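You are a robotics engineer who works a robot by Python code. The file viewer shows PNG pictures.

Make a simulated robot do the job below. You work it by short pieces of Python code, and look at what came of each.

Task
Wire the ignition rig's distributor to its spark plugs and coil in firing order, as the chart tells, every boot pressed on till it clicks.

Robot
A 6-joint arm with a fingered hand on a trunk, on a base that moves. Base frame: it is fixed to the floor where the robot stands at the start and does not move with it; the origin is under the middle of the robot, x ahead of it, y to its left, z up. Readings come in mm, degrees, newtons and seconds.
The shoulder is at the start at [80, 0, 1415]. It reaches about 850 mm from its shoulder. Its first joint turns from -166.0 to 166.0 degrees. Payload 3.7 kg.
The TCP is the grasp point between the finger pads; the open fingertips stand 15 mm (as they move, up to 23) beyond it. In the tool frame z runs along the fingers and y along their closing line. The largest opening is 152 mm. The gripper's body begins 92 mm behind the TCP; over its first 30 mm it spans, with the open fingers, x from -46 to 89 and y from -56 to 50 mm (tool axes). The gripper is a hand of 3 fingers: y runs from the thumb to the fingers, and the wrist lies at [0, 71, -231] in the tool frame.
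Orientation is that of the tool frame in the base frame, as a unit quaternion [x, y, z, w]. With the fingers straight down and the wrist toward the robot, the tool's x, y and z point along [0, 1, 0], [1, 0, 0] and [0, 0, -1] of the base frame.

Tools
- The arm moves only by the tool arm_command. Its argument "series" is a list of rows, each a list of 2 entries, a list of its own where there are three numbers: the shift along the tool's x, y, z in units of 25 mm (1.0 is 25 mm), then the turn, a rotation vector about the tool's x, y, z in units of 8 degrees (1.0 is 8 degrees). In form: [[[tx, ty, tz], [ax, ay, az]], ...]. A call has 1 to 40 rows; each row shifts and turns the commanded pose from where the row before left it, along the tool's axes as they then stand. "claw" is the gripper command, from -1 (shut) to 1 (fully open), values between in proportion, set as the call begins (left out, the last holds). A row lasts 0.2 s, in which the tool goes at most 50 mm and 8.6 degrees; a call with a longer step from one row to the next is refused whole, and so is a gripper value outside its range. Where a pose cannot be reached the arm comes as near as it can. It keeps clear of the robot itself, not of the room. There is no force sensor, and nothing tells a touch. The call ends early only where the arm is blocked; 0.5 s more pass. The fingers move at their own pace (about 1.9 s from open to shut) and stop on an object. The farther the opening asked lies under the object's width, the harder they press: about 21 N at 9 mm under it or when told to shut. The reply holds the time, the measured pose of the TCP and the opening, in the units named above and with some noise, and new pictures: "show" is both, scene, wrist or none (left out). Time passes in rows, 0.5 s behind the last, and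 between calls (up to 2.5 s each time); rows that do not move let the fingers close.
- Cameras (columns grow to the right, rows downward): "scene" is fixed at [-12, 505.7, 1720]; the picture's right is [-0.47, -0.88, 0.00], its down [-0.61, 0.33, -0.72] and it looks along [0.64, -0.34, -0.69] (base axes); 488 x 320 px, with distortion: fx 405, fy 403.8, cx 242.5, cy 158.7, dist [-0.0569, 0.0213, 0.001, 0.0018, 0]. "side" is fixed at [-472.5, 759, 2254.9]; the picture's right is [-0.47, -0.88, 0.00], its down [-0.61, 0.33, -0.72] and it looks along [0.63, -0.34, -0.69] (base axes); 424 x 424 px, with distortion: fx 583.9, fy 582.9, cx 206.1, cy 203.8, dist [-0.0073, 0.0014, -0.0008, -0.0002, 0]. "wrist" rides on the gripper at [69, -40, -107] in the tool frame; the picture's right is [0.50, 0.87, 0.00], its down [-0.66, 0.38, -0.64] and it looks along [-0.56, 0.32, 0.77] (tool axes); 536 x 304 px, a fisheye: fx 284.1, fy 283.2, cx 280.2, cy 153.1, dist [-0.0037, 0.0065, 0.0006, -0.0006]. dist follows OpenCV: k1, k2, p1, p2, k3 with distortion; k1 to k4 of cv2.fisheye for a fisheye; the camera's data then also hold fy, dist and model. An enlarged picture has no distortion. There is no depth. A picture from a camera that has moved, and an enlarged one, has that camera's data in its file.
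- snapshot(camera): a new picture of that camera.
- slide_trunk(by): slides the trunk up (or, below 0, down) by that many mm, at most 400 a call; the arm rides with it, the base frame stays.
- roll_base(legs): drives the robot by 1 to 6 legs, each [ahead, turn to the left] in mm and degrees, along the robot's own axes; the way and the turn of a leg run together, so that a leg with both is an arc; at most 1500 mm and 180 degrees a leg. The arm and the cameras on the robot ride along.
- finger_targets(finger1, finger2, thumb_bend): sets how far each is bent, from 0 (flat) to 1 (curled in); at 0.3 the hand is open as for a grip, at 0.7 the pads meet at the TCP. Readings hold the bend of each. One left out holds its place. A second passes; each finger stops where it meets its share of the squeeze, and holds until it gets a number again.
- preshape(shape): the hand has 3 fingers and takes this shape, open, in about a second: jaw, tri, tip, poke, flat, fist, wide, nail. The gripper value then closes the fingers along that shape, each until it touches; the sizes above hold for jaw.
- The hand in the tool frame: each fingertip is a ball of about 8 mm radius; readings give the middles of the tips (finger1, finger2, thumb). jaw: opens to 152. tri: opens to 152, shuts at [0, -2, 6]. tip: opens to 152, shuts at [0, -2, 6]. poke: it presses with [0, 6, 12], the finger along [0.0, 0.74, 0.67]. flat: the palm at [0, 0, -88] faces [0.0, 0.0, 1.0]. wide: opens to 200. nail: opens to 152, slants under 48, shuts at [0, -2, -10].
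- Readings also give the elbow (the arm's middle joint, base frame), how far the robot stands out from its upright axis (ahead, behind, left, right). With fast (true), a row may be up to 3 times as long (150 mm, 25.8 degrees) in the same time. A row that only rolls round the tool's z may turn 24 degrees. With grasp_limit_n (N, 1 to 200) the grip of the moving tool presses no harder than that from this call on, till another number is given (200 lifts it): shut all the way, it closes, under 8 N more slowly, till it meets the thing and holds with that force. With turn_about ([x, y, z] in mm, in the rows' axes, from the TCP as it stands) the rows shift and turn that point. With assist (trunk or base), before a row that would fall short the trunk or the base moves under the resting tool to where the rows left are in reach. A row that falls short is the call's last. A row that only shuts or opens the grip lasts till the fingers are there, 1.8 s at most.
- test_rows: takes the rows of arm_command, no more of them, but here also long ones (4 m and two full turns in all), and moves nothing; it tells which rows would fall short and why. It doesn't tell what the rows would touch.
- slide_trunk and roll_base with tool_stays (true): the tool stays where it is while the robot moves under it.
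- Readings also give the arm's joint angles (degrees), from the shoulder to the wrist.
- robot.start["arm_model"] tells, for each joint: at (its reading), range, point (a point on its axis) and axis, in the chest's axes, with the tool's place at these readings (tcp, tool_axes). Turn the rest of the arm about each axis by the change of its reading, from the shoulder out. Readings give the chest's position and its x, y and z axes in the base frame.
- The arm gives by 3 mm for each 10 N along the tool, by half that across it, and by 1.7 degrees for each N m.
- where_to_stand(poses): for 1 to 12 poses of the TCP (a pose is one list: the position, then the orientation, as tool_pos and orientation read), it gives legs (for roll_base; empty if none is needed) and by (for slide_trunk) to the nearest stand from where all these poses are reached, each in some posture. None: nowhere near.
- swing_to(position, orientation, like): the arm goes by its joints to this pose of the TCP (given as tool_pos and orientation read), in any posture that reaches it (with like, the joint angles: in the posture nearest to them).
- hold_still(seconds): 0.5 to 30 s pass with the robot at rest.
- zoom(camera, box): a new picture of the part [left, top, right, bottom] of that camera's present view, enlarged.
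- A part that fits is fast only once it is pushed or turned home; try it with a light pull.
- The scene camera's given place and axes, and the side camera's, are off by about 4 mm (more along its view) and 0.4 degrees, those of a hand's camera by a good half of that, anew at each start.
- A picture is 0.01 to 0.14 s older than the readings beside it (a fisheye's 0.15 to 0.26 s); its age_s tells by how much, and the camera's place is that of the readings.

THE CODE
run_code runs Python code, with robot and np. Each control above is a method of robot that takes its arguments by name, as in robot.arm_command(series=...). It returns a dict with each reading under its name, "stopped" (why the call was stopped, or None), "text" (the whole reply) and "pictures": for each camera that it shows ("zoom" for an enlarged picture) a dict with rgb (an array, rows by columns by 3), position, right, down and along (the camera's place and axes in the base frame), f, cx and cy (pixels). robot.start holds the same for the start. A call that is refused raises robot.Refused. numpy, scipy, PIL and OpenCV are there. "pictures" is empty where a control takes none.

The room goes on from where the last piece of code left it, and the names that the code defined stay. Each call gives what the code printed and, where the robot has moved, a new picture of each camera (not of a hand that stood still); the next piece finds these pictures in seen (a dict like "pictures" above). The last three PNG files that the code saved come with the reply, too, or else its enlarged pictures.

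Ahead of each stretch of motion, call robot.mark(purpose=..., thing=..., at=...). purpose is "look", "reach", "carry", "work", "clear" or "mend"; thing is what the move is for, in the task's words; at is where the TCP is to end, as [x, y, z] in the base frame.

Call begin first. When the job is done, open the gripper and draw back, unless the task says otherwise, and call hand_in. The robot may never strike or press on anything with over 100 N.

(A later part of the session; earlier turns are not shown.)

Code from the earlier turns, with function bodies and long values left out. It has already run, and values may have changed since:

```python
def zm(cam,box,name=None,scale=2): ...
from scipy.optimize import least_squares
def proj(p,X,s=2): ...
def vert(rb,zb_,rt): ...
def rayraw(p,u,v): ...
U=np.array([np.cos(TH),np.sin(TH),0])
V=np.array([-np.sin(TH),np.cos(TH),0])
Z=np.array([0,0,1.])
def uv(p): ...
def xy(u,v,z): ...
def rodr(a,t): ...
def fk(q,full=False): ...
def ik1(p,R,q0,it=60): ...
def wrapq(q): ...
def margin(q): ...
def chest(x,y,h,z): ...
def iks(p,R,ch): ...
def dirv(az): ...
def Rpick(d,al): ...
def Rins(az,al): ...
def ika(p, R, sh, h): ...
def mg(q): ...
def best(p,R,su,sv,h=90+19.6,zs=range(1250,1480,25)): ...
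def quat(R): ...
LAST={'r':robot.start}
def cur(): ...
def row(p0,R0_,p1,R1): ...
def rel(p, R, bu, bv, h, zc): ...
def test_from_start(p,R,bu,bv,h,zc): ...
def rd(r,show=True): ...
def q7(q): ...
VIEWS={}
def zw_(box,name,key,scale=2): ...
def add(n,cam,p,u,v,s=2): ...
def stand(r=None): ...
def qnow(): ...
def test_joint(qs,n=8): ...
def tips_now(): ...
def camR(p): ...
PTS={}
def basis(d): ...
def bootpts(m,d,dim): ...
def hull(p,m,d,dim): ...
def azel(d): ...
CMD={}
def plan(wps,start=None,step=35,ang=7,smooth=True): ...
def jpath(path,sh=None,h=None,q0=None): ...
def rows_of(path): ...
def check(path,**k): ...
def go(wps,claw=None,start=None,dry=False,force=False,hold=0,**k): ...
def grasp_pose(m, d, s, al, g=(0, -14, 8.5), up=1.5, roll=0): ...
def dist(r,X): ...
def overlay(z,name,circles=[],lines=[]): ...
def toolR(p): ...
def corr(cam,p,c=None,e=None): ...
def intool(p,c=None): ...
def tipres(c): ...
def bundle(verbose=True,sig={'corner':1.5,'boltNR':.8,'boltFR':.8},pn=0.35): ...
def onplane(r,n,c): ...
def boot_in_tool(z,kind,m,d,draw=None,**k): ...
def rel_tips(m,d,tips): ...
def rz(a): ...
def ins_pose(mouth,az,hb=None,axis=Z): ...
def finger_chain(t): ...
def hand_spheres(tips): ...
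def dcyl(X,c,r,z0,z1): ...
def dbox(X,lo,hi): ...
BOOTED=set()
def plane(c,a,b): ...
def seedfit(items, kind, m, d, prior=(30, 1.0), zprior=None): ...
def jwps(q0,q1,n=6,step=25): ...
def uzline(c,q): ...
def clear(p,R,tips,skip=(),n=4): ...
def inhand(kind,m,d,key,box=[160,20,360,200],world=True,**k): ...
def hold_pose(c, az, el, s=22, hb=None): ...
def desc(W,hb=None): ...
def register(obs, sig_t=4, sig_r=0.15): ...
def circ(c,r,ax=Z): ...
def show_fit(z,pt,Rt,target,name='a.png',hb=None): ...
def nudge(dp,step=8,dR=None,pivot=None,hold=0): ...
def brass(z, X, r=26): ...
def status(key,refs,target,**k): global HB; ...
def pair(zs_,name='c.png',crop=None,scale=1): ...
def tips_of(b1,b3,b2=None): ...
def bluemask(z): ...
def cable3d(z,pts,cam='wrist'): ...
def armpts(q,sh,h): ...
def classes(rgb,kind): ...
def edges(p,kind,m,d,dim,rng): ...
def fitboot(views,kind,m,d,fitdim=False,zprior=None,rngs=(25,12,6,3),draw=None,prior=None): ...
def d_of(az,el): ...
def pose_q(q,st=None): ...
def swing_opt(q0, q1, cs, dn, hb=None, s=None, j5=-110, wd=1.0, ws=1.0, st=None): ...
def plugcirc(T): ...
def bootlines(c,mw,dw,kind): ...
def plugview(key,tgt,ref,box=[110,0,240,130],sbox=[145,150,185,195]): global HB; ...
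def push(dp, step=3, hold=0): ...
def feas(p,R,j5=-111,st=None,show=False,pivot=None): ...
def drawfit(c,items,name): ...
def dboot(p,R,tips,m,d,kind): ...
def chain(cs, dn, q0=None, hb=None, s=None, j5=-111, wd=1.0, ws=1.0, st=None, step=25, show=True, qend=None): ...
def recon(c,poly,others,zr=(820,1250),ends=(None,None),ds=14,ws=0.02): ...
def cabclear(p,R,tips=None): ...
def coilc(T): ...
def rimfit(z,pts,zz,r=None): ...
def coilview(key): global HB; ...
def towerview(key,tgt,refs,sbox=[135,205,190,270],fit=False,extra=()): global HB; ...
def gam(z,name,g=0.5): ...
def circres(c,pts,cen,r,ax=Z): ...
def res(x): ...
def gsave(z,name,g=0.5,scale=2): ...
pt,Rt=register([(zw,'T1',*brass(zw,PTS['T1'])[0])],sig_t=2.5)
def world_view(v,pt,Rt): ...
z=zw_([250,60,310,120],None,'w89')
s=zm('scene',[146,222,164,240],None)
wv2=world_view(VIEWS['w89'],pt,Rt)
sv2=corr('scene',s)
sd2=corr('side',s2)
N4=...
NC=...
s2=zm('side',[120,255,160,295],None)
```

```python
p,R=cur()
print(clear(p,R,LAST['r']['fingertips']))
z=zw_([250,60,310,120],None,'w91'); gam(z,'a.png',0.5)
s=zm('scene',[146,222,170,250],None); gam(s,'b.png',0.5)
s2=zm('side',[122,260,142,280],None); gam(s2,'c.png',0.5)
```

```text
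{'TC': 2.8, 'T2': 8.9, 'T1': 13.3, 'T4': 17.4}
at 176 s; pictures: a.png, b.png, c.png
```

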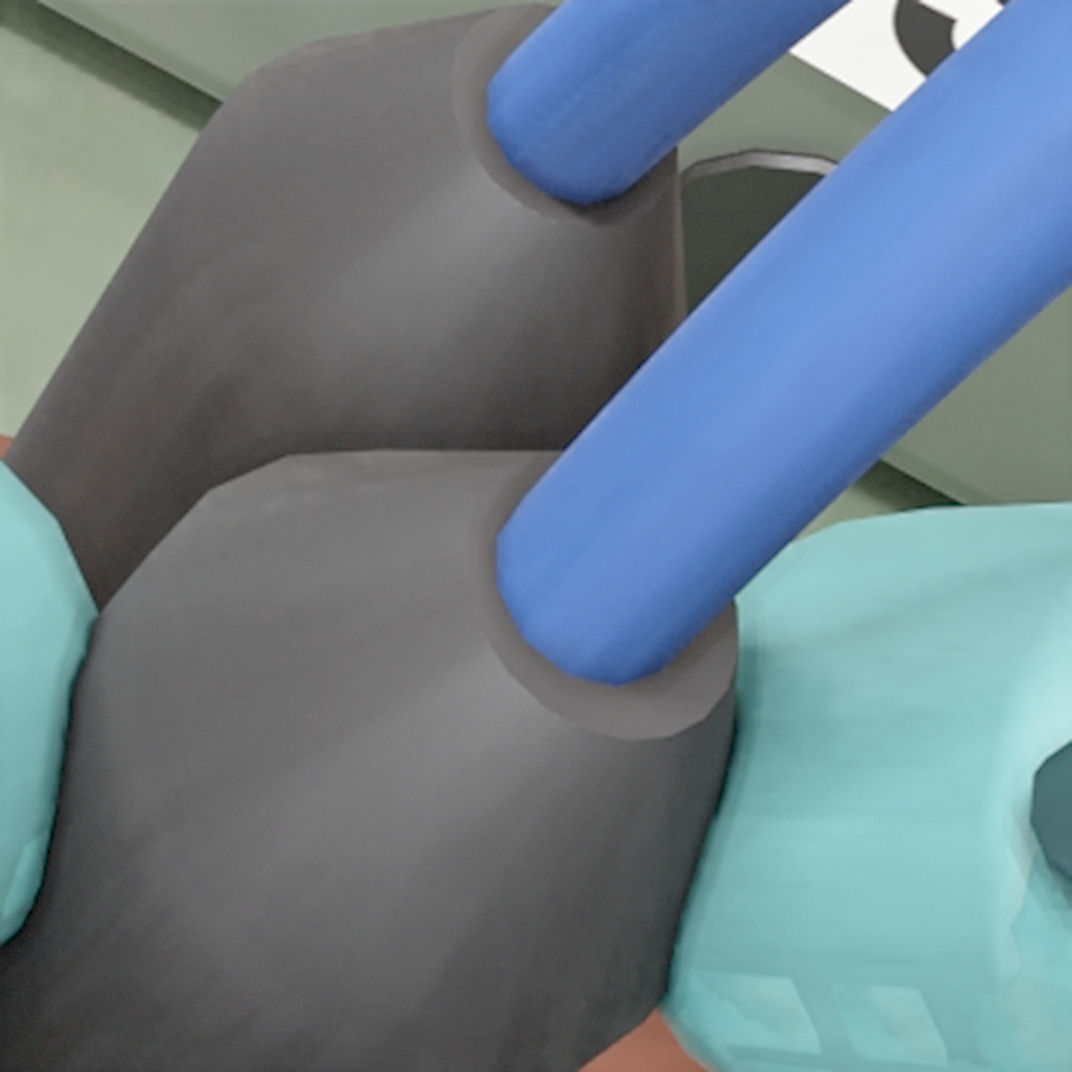

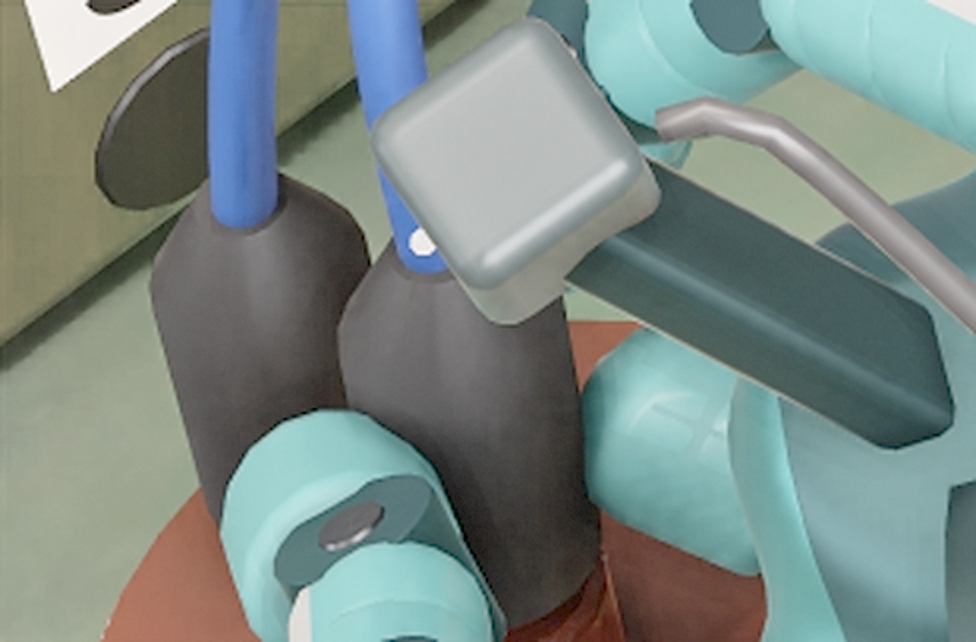

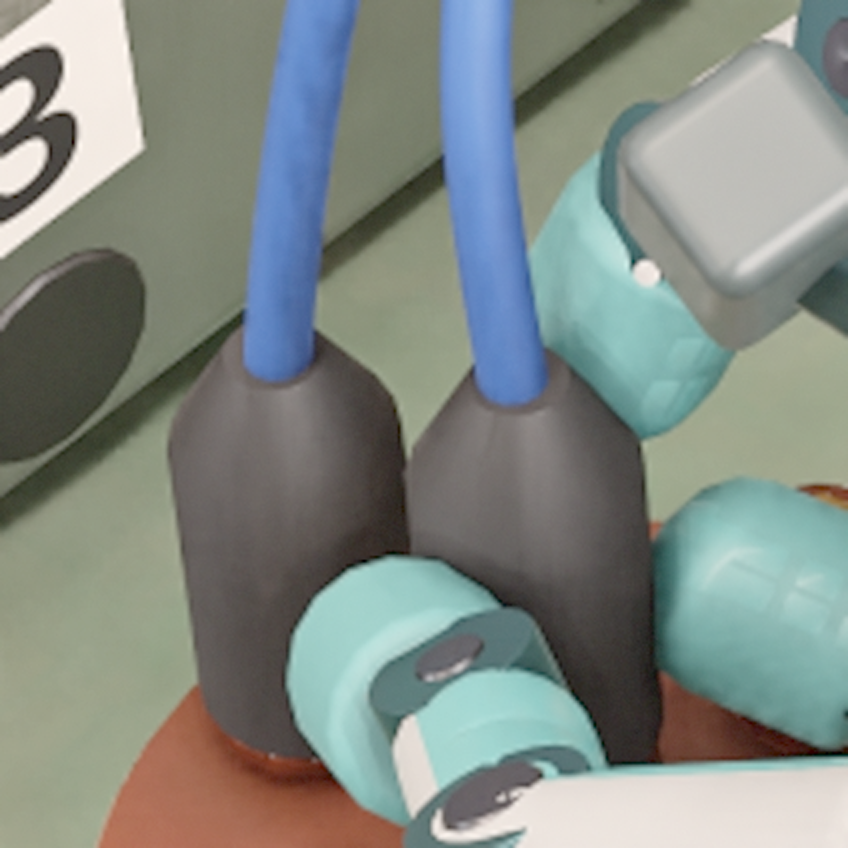

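```python
zw=VIEWS['w90']
pt,Rt=register([(zw,'T1',*brass(zw,PTS['T1'])[0])],sig_t=2.5)
wv2=world_view(VIEWS['w91'],pt,Rt); sv2=corr('scene',s); sd2=corr('side',s2)
def neckfit(views,T0):
    def f(x):
        c=T0+U*x[0]+V*x[1]+Z*x[2]
        return np.concatenate([circres(v,P,c,4.55) for v,P in views])
    r_=least_squares(f,[0,0,0]); print(r_.x,r_.fun.round(1)); return r_.x
neckfit([(wv2,[(520,462),(478,505),(467,565),(488,635),(540,695),(590,728),(645,740),(705,720),(738,655)]),(sv2,[(392,248),(405,272),(428,281),(452,278)]),(sd2,[(465,378),(480,405),(513,414),(550,398),(563,370)])],PTS['TC']+Z*46.5)
```

```text
reg shift uv [-0.26, 1.37, -0.25] rot [0.0, 0.0, -0.0] res [0.01]
[  1.79  -3.59 -12.83] [ 0.2  0.2  0.1 -0.  -0.1  0.1  0.2  0.2 -0.1 -0.2 -0.3 -0.1  0.1  0.1  0.   0.  -0.2 -0.2]
at 176 s; pictures: none, as the robot has not moved
```

```python
push(-Z*7+V*0.8-U*0.5,step=2.5)
off=towerview('w92','TC',['T1'])
s2=zm('side',[122,260,142,280],None); gam(s2,'a.png',0.5)
```

```text
rows 3 nan 0 min [ 28.  -6. 103. -30. -34. 144.] max [ 28.  -6. 105. -28. -33. 145.] end [ 28.  -6. 103. -30. -33. 145.] maxstep 1.0
t 177.5 stop None pos [546.4, 416.0, 957.9] uv [654.29 208.61 957.9 ] q [28.7, -6.5, 0.0, 104.2, -29.4, -33.2, 144.1] bend [0.66, 0.67, 0.65] tips [[12.9, 6.6, 7.2], [-11.0, 7.3, 5.5], [-0.5, -23.3, 10.6]] w 19.7 chest [385.7, -59.3, 1412.8] base [383.9, -56.4, 111.6]
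   err uv [2.75, -2.06, 7.01] rot(tool) [0.03, 0.77, -0.07]
reg shift uv [0.36, 0.48, 0.02] rot [0.0, -0.0, -0.0] res [0.01]
mouth - top (uv): [-0.17, -0.01, -16.64] axis tilt uv (deg) [-1.9, 0.3]
at 178 s; pictures: scene, wrist, side, b.png, c.png, a.png
```

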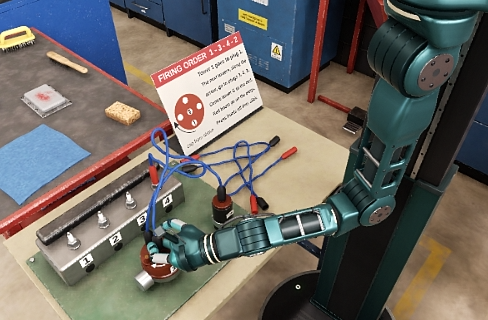

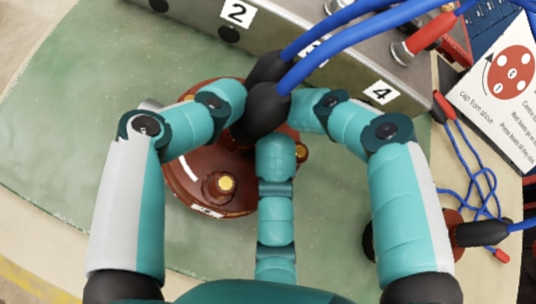

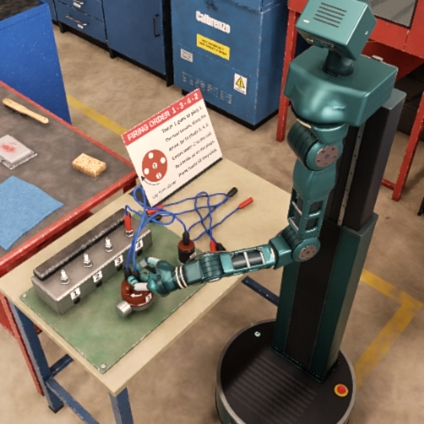

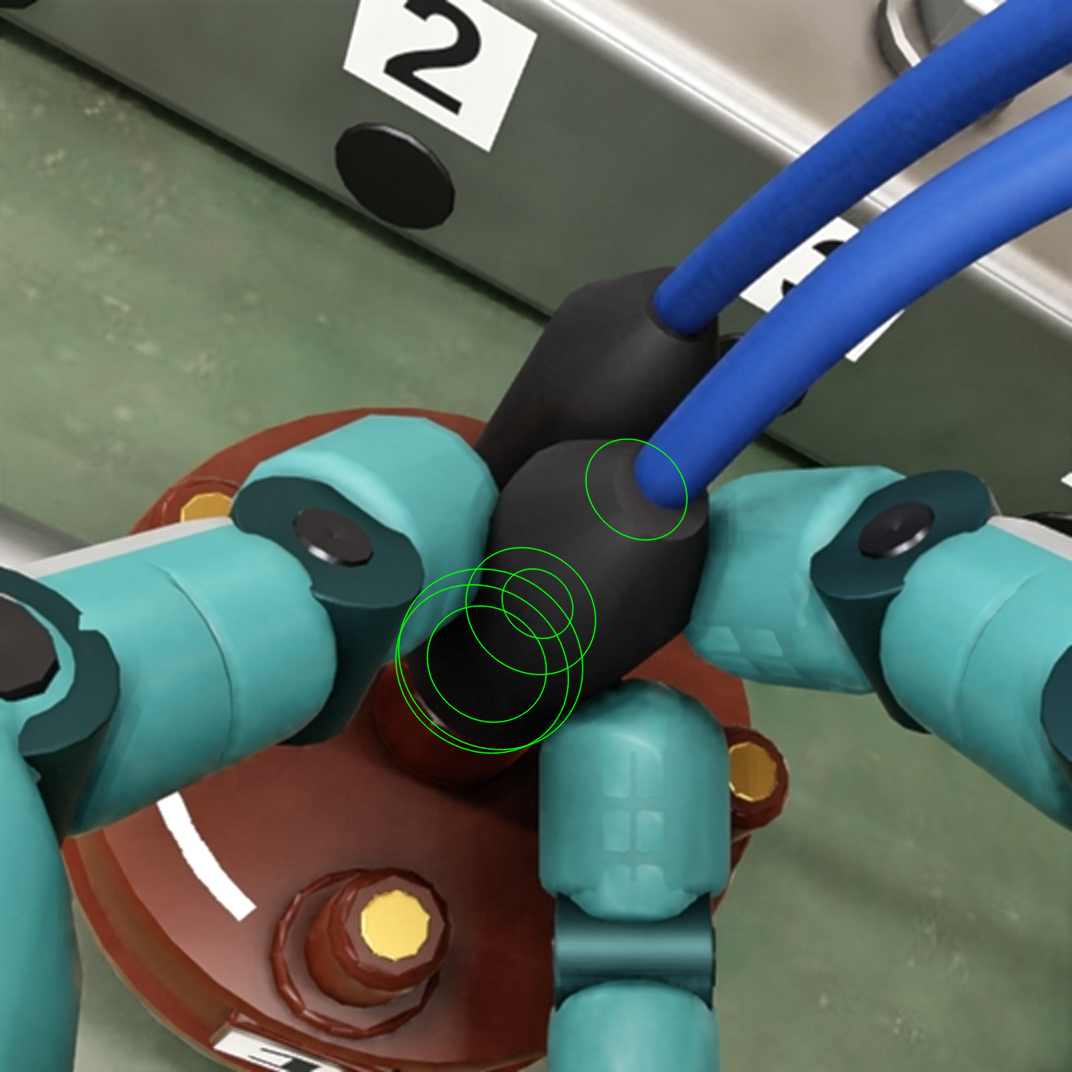

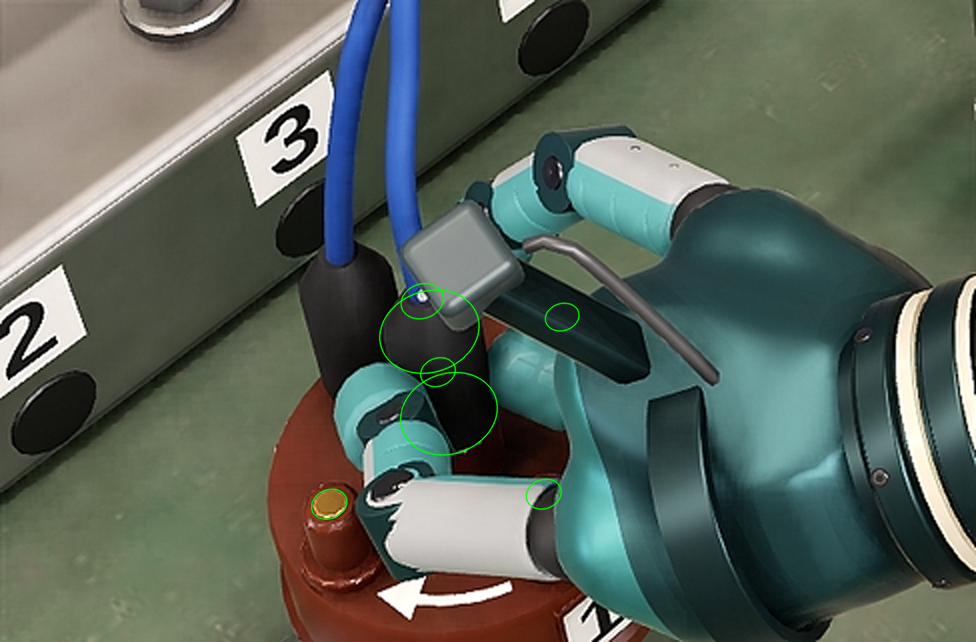

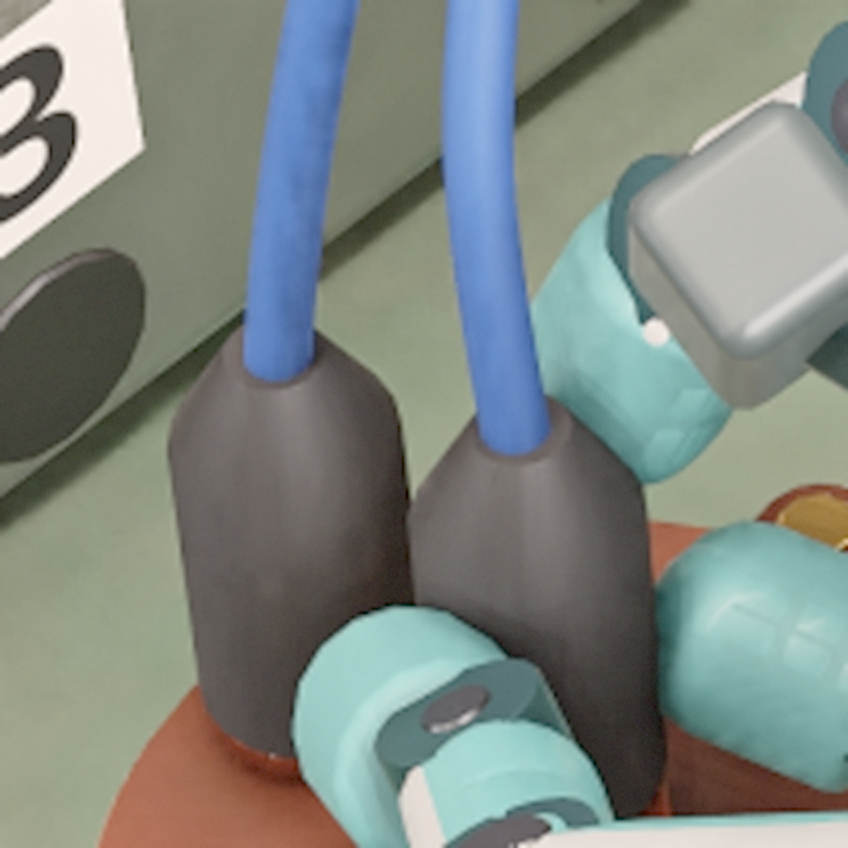

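```python
push(-Z*4,step=2)
off=towerview('w93','TC',['T1'])
s2=zm('side',[122,260,142,280],None); gam(s2,'a.png',0.5)
```

```text
rows 2 nan 0 min [ 28.  -6. 102. -30. -33. 145.] max [ 28.  -6. 103. -29. -32. 146.] end [ 28.  -6. 102. -30. -32. 146.] maxstep 0.0
t 178.5 stop None pos [545.3, 416.0, 957.0] uv [653.25 208.97 957.  ] q [28.6, -6.5, 0.0, 103.6, -30.1, -32.6, 144.6] bend [0.66, 0.67, 0.65] tips [[12.2, 7.3, 6.7], [-10.8, 5.7, 7.8], [-0.5, -23.3, 10.6]] w 19.0 chest [385.4, -61.0, 1413.7] base [383.8, -56.4, 111.6]
   err uv [1.71, -1.69, 10.11] rot(tool) [0.15, 1.22, 0.06]
reg shift uv [0.31, 0.23, 0.05] rot [0.0, -0.0, -0.0] res [0.0]
mouth - top (uv): [-1.16, 0.18, -17.45] axis tilt uv (deg) [-2.2, 0.2]
at 178 s; pictures: scene, wrist, side, b.png, c.png, a.png
```

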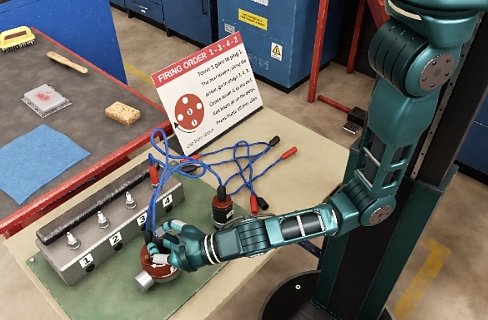

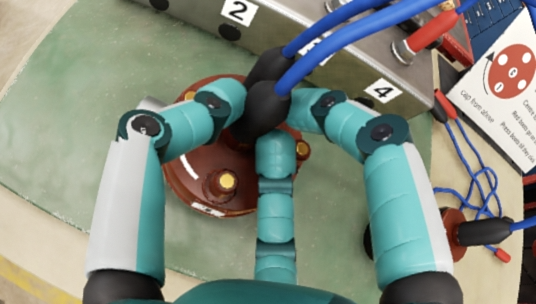

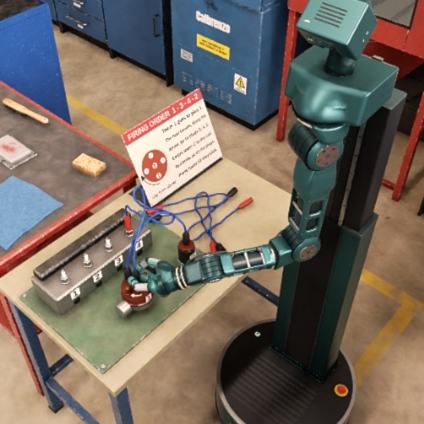

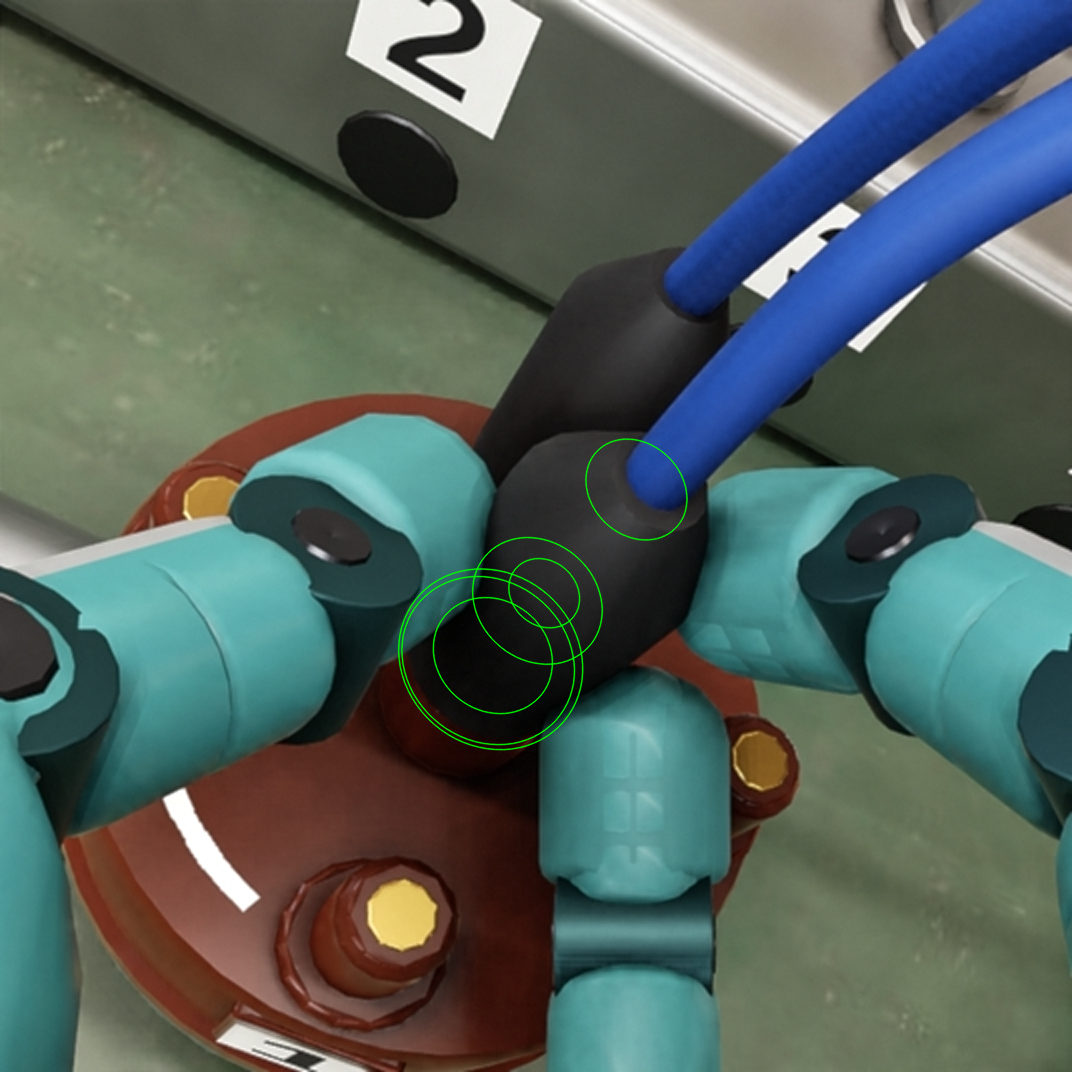

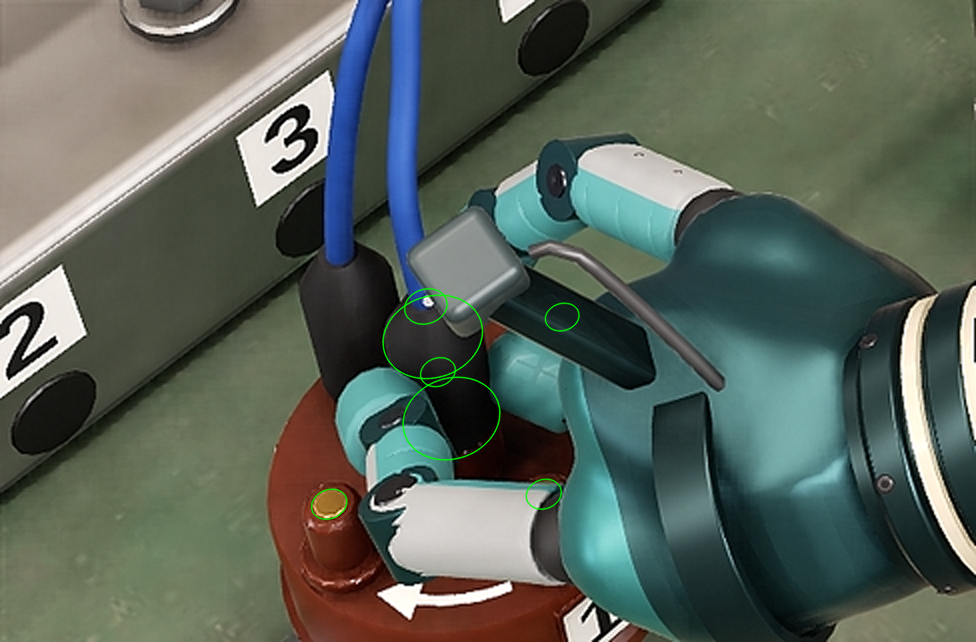

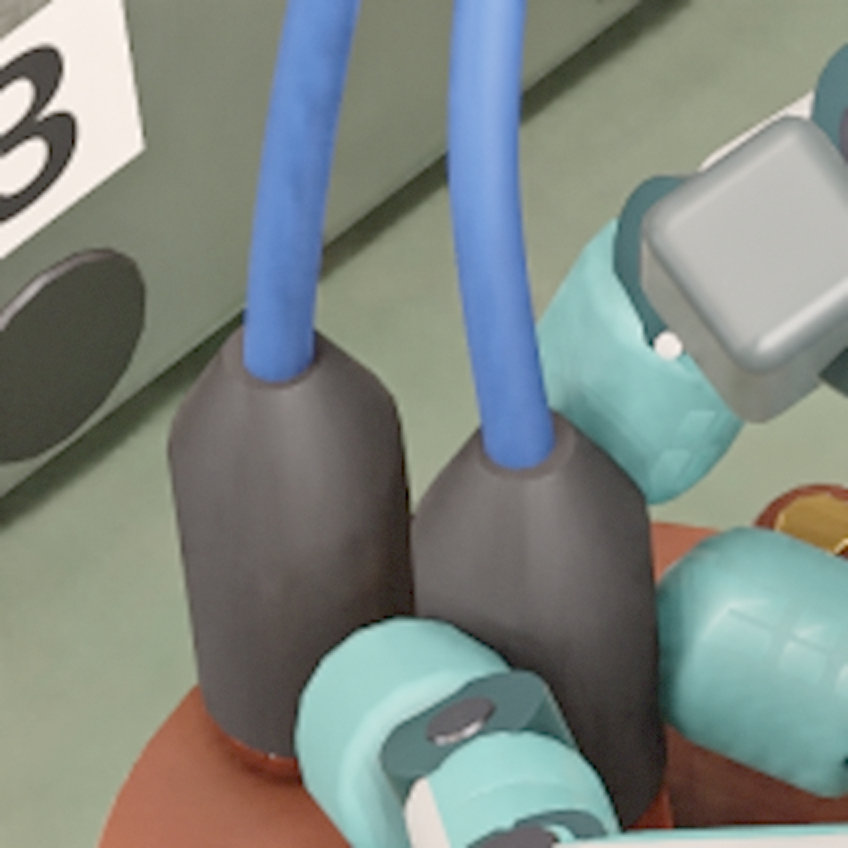

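```python
p,R=cur(); print(clear(p,R,LAST['r']['fingertips']))
z=zw_([250,60,310,120],None,'w94'); gam(z,'a.png',0.5)
s=zm('scene',[146,226,170,254],None); gam(s,'b.png',0.5)
z=zw_([215,105,285,175],None,'w95'); gam(z,'c.png',0.5)
```

```text
{'TC': -1.6, 'T2': 6.7, 'T1': 7.2, 'T3': 14.6}
at 178 s; pictures: a.png, b.png, c.png
```

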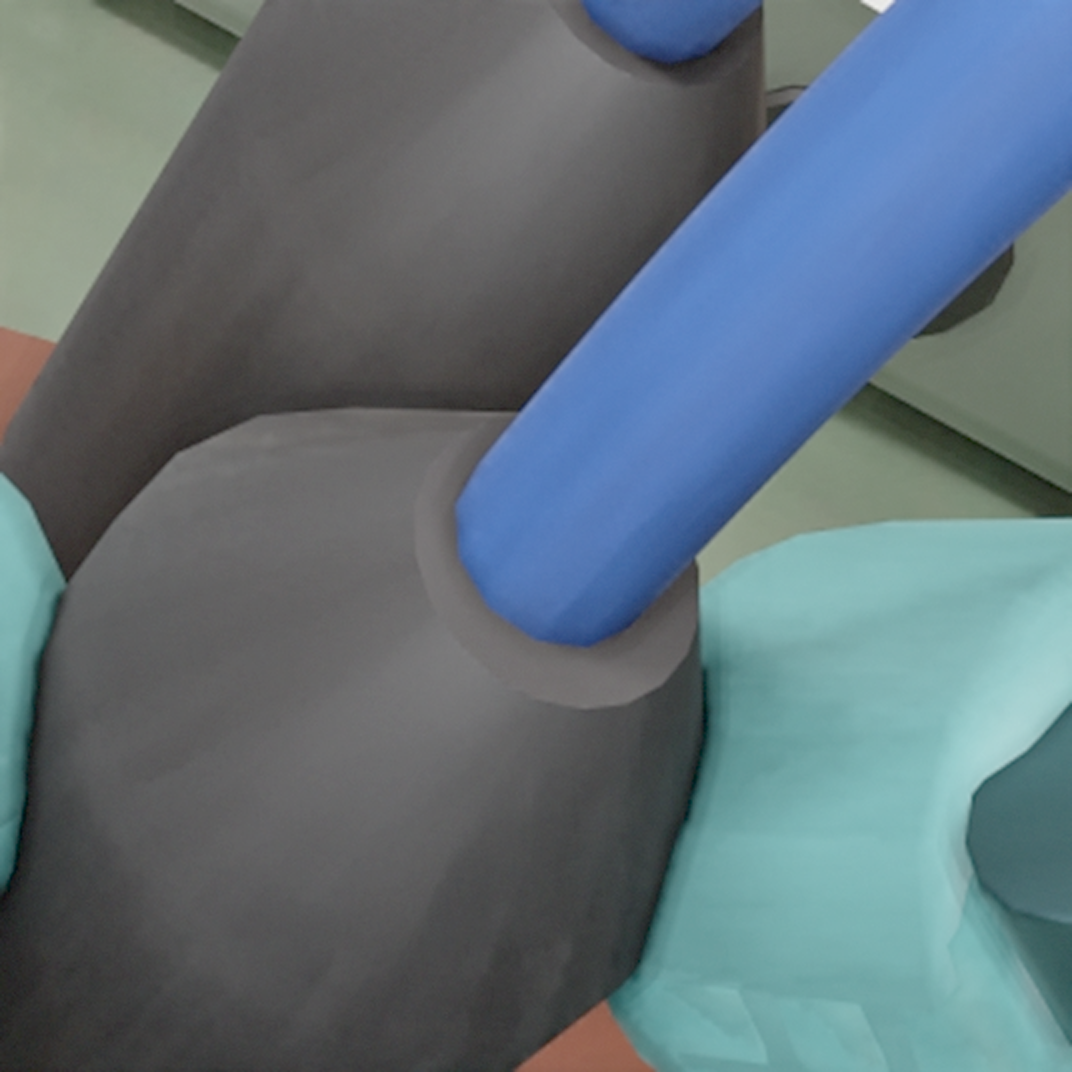

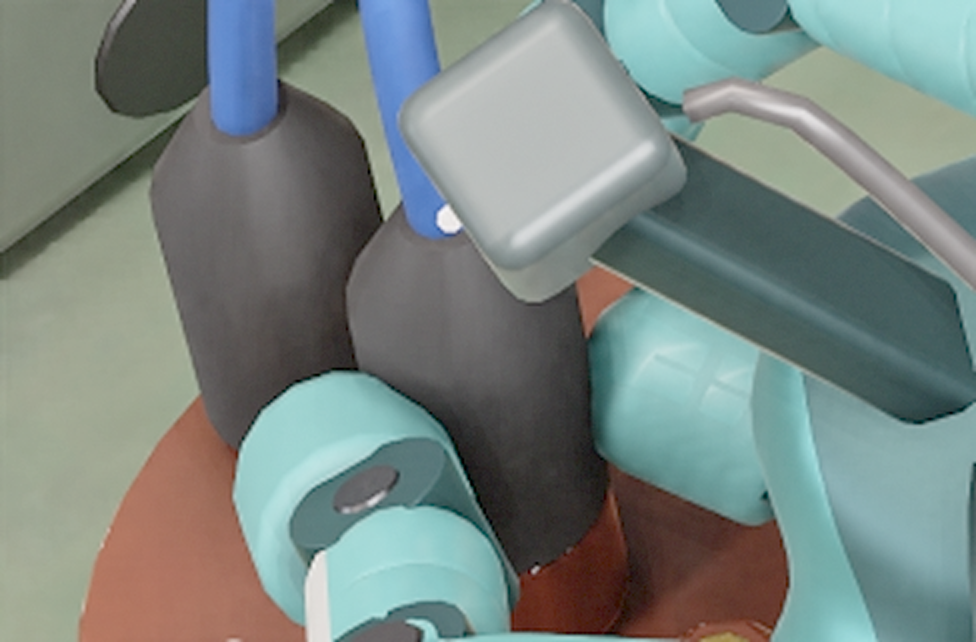

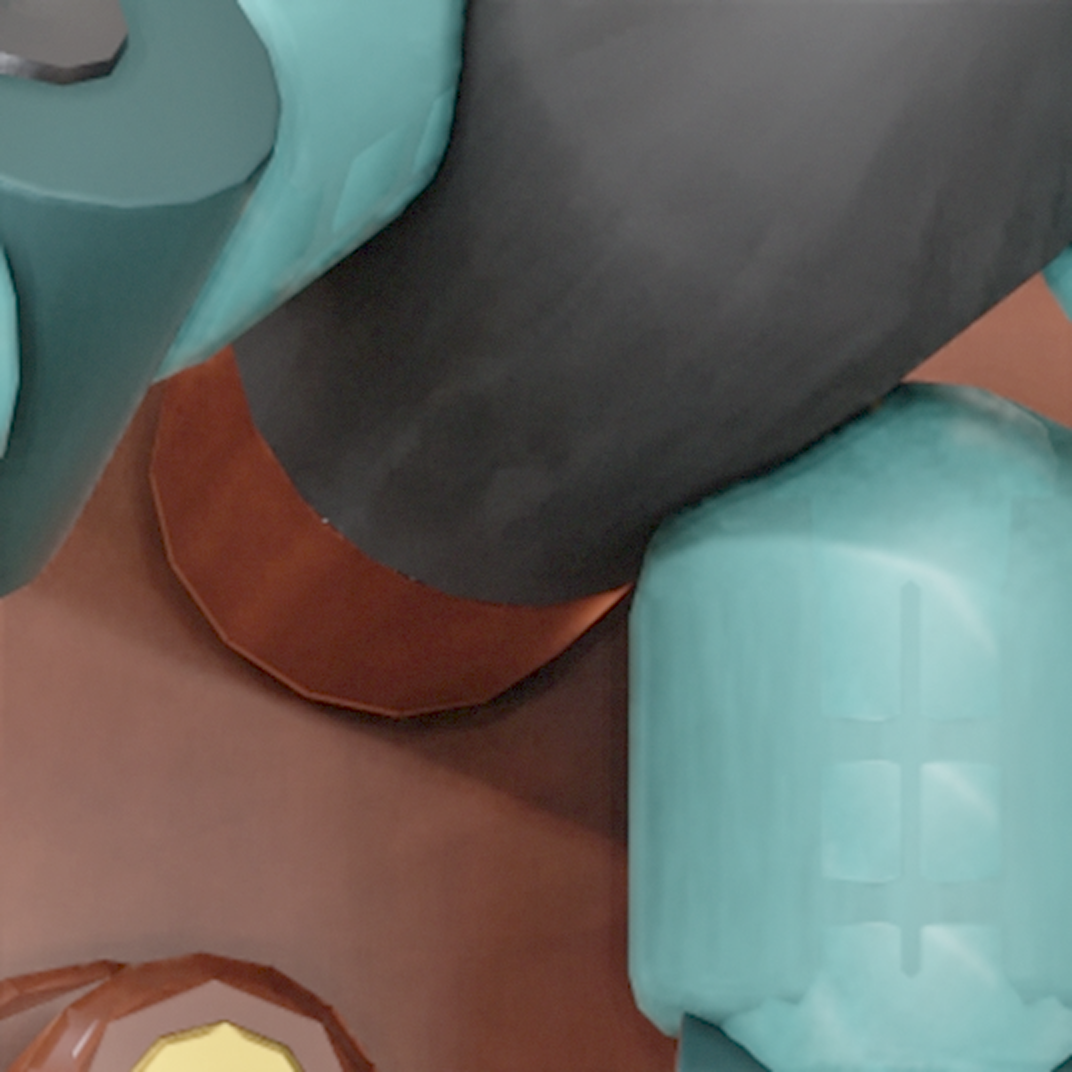

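```python
zw=VIEWS['w93']
pt,Rt=register([(zw,'T1',*brass(zw,PTS['T1'])[0])],sig_t=2.5)
wv2=world_view(VIEWS['w94'],pt,Rt); sv2=corr('scene',s); sd2=corr('side',s2)
x=neckfit([(wv2,[(470,430),(428,470),(415,530),(438,605),(490,668),(540,698),(595,709),(660,687),(697,620)]),(sv2,[(403,215),(415,238),(440,248),(465,245)]),(sd2,[(473,440),(488,468),(521,477),(558,461),(571,433)])],PTS['TC']+Z*46.5)
if x[2]<-18:
    robot.mark(purpose='work',thing='light pull on centre tower boot',at=(CMD['p']+Z*14).tolist())
    push(Z*14+U*1.5-V*1.2,step=4,hold=1)
    off=towerview('w96','TC',['T1'])
    s2=zm('side',[122,260,142,280],None); gam(s2,'a.png',0.5)
```

```text
reg shift uv [0.31, 0.23, 0.05] rot [0.0, -0.0, -0.0] res [0.0]
[ -0.54  -1.81 -18.45] [ 0.3  0.2  0.1 -0.1 -0.1  0.   0.1  0.2  0.1 -0.4 -0.3  0.1  0.4  0.2  0.  -0.  -0.3 -0.2]
rows 4 nan 0 min [ 28.  -6. 102. -30. -34. 143.] max [ 29.  -6. 105. -27. -32. 146.] end [ 29.  -6. 105. -27. -34. 143.] maxstep 1.0
t 179.6 stop None pos [545.6, 416.4, 956.8] uv [653.67 209.25 956.8 ] q [29.2, -6.6, 0.0, 105.7, -26.3, -35.0, 141.5] bend [0.67, 0.67, 0.65] tips [[11.4, 7.9, 7.2], [-10.7, 6.0, 7.8], [0.4, -24.8, 11.0]] w 18.4 chest [385.3, -56.4, 1414.1] base [383.8, -56.3, 111.7]
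   err uv [0.63, -0.21, -4.09] rot(tool) [-0.25, -0.65, -0.31]
reg shift uv [0.18, 1.0, -0.12] rot [0.0, 0.0, -0.0] res [0.01]
mouth - top (uv): [-1.57, 0.97, -18.14] axis tilt uv (deg) [-0.7, 0.8]
at 180 s; pictures: scene, wrist, side, b.png, c.png, a.png
```

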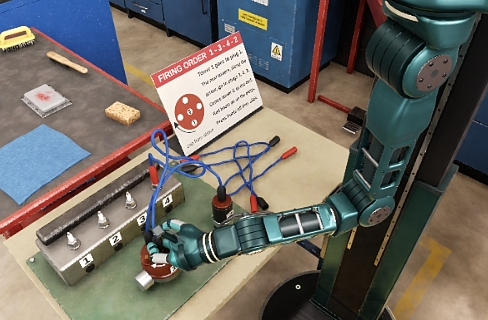

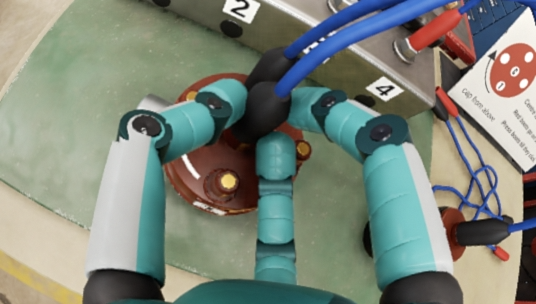

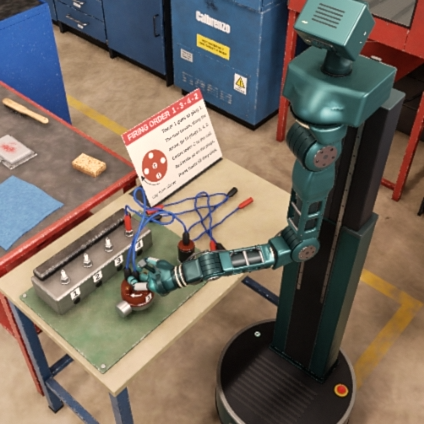

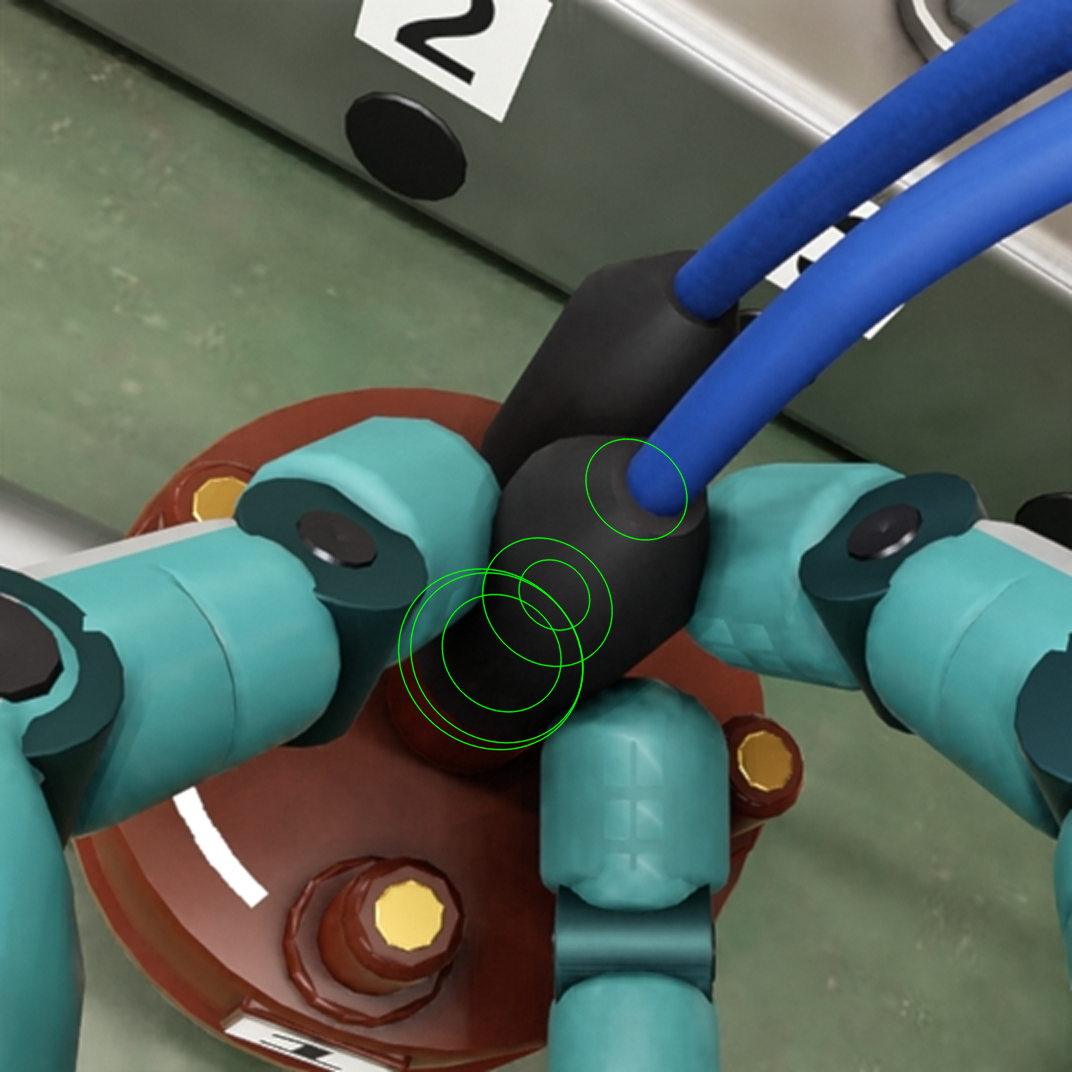

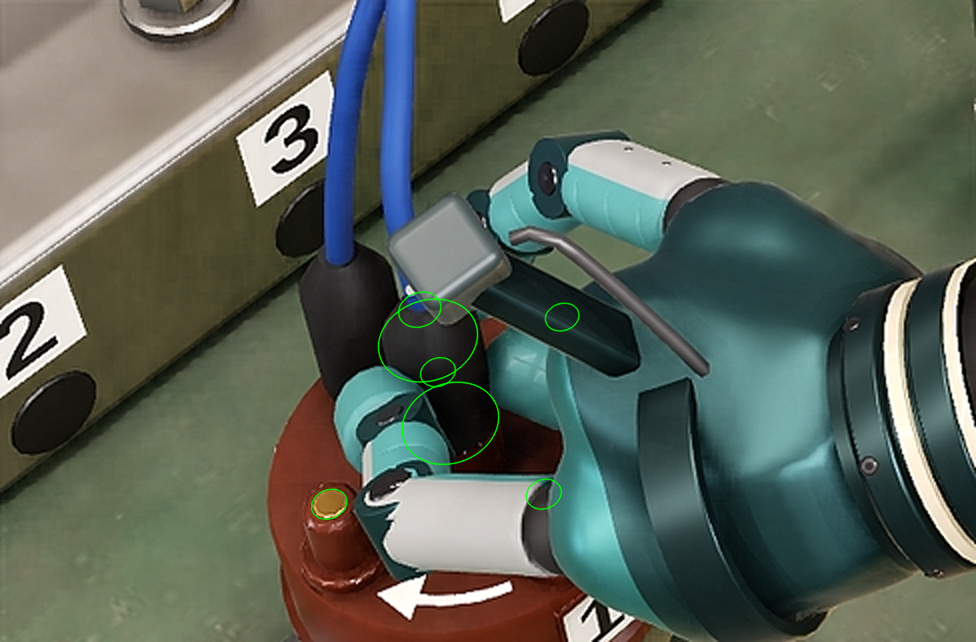

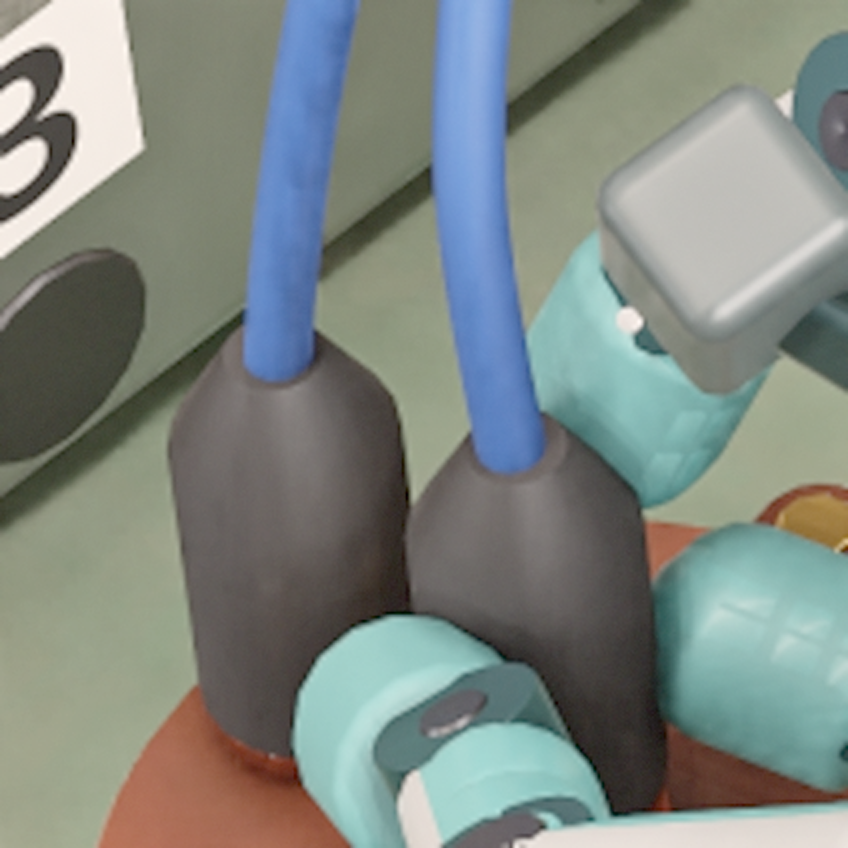

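```python
BOOTED.add('TC')
p,R=cur()
for bp in (0.67,0.64,0.62,0.60,0.58):
    print(bp,np.round(tips_of(bp,0.55),1).tolist(),clear(p,R,tips_of(bp,0.55),n=5))
```

```text
0.67 [[12.8, 7.4, 6.0], [-12.8, 7.4, 6.0], [0.0, -37.2, 6.0]] {'TC': -2.0, 'T2': 6.5, 'T1': 8.3, 'T3': 13.2, 'cap': 16.6}
0.64 [[17.7, 10.2, 6.0], [-17.7, 10.2, 6.0], [0.0, -37.2, 6.0]] {'TC': 1.4, 'T2': 4.9, 'T1': 8.7, 'T3': 13.2, 'cap': 14.6}
0.62 [[20.9, 12.1, 6.0], [-20.9, 12.1, 6.0], [0.0, -37.2, 6.0]] {'TC': 3.9, 'T2': 4.1, 'T1': 9.3, 'cap': 13.2, 'T3': 13.2}
0.6 [[24.2, 14.0, 6.0], [-24.2, 14.0, 6.0], [0.0, -37.2, 6.0]] {'T2': 4.2, 'TC': 6.9, 'T1': 10.1, 'cap': 11.2, 'T3': 13.2}
0.58 [[27.4, 15.8, 6.0], [-27.4, 15.8, 6.0], [0.0, -37.2, 6.0]] {'T2': 4.7, 'TC': 7.9, 'cap': 8.6, 'T1': 11.1, 'T3': 13.2}
at 180 s; pictures: none, as the robot has not moved
```

```python
s=zm('scene',[175,120,305,220],'a.png'); VIEWS['s100']=s
s2=zm('side',[150,170,270,260],'b.png'); VIEWS['d100']=s2
z=zw_([410,70,536,280],'c.png','w100')
```

```text
at 180 s; pictures: a.png, b.png, c.png
```

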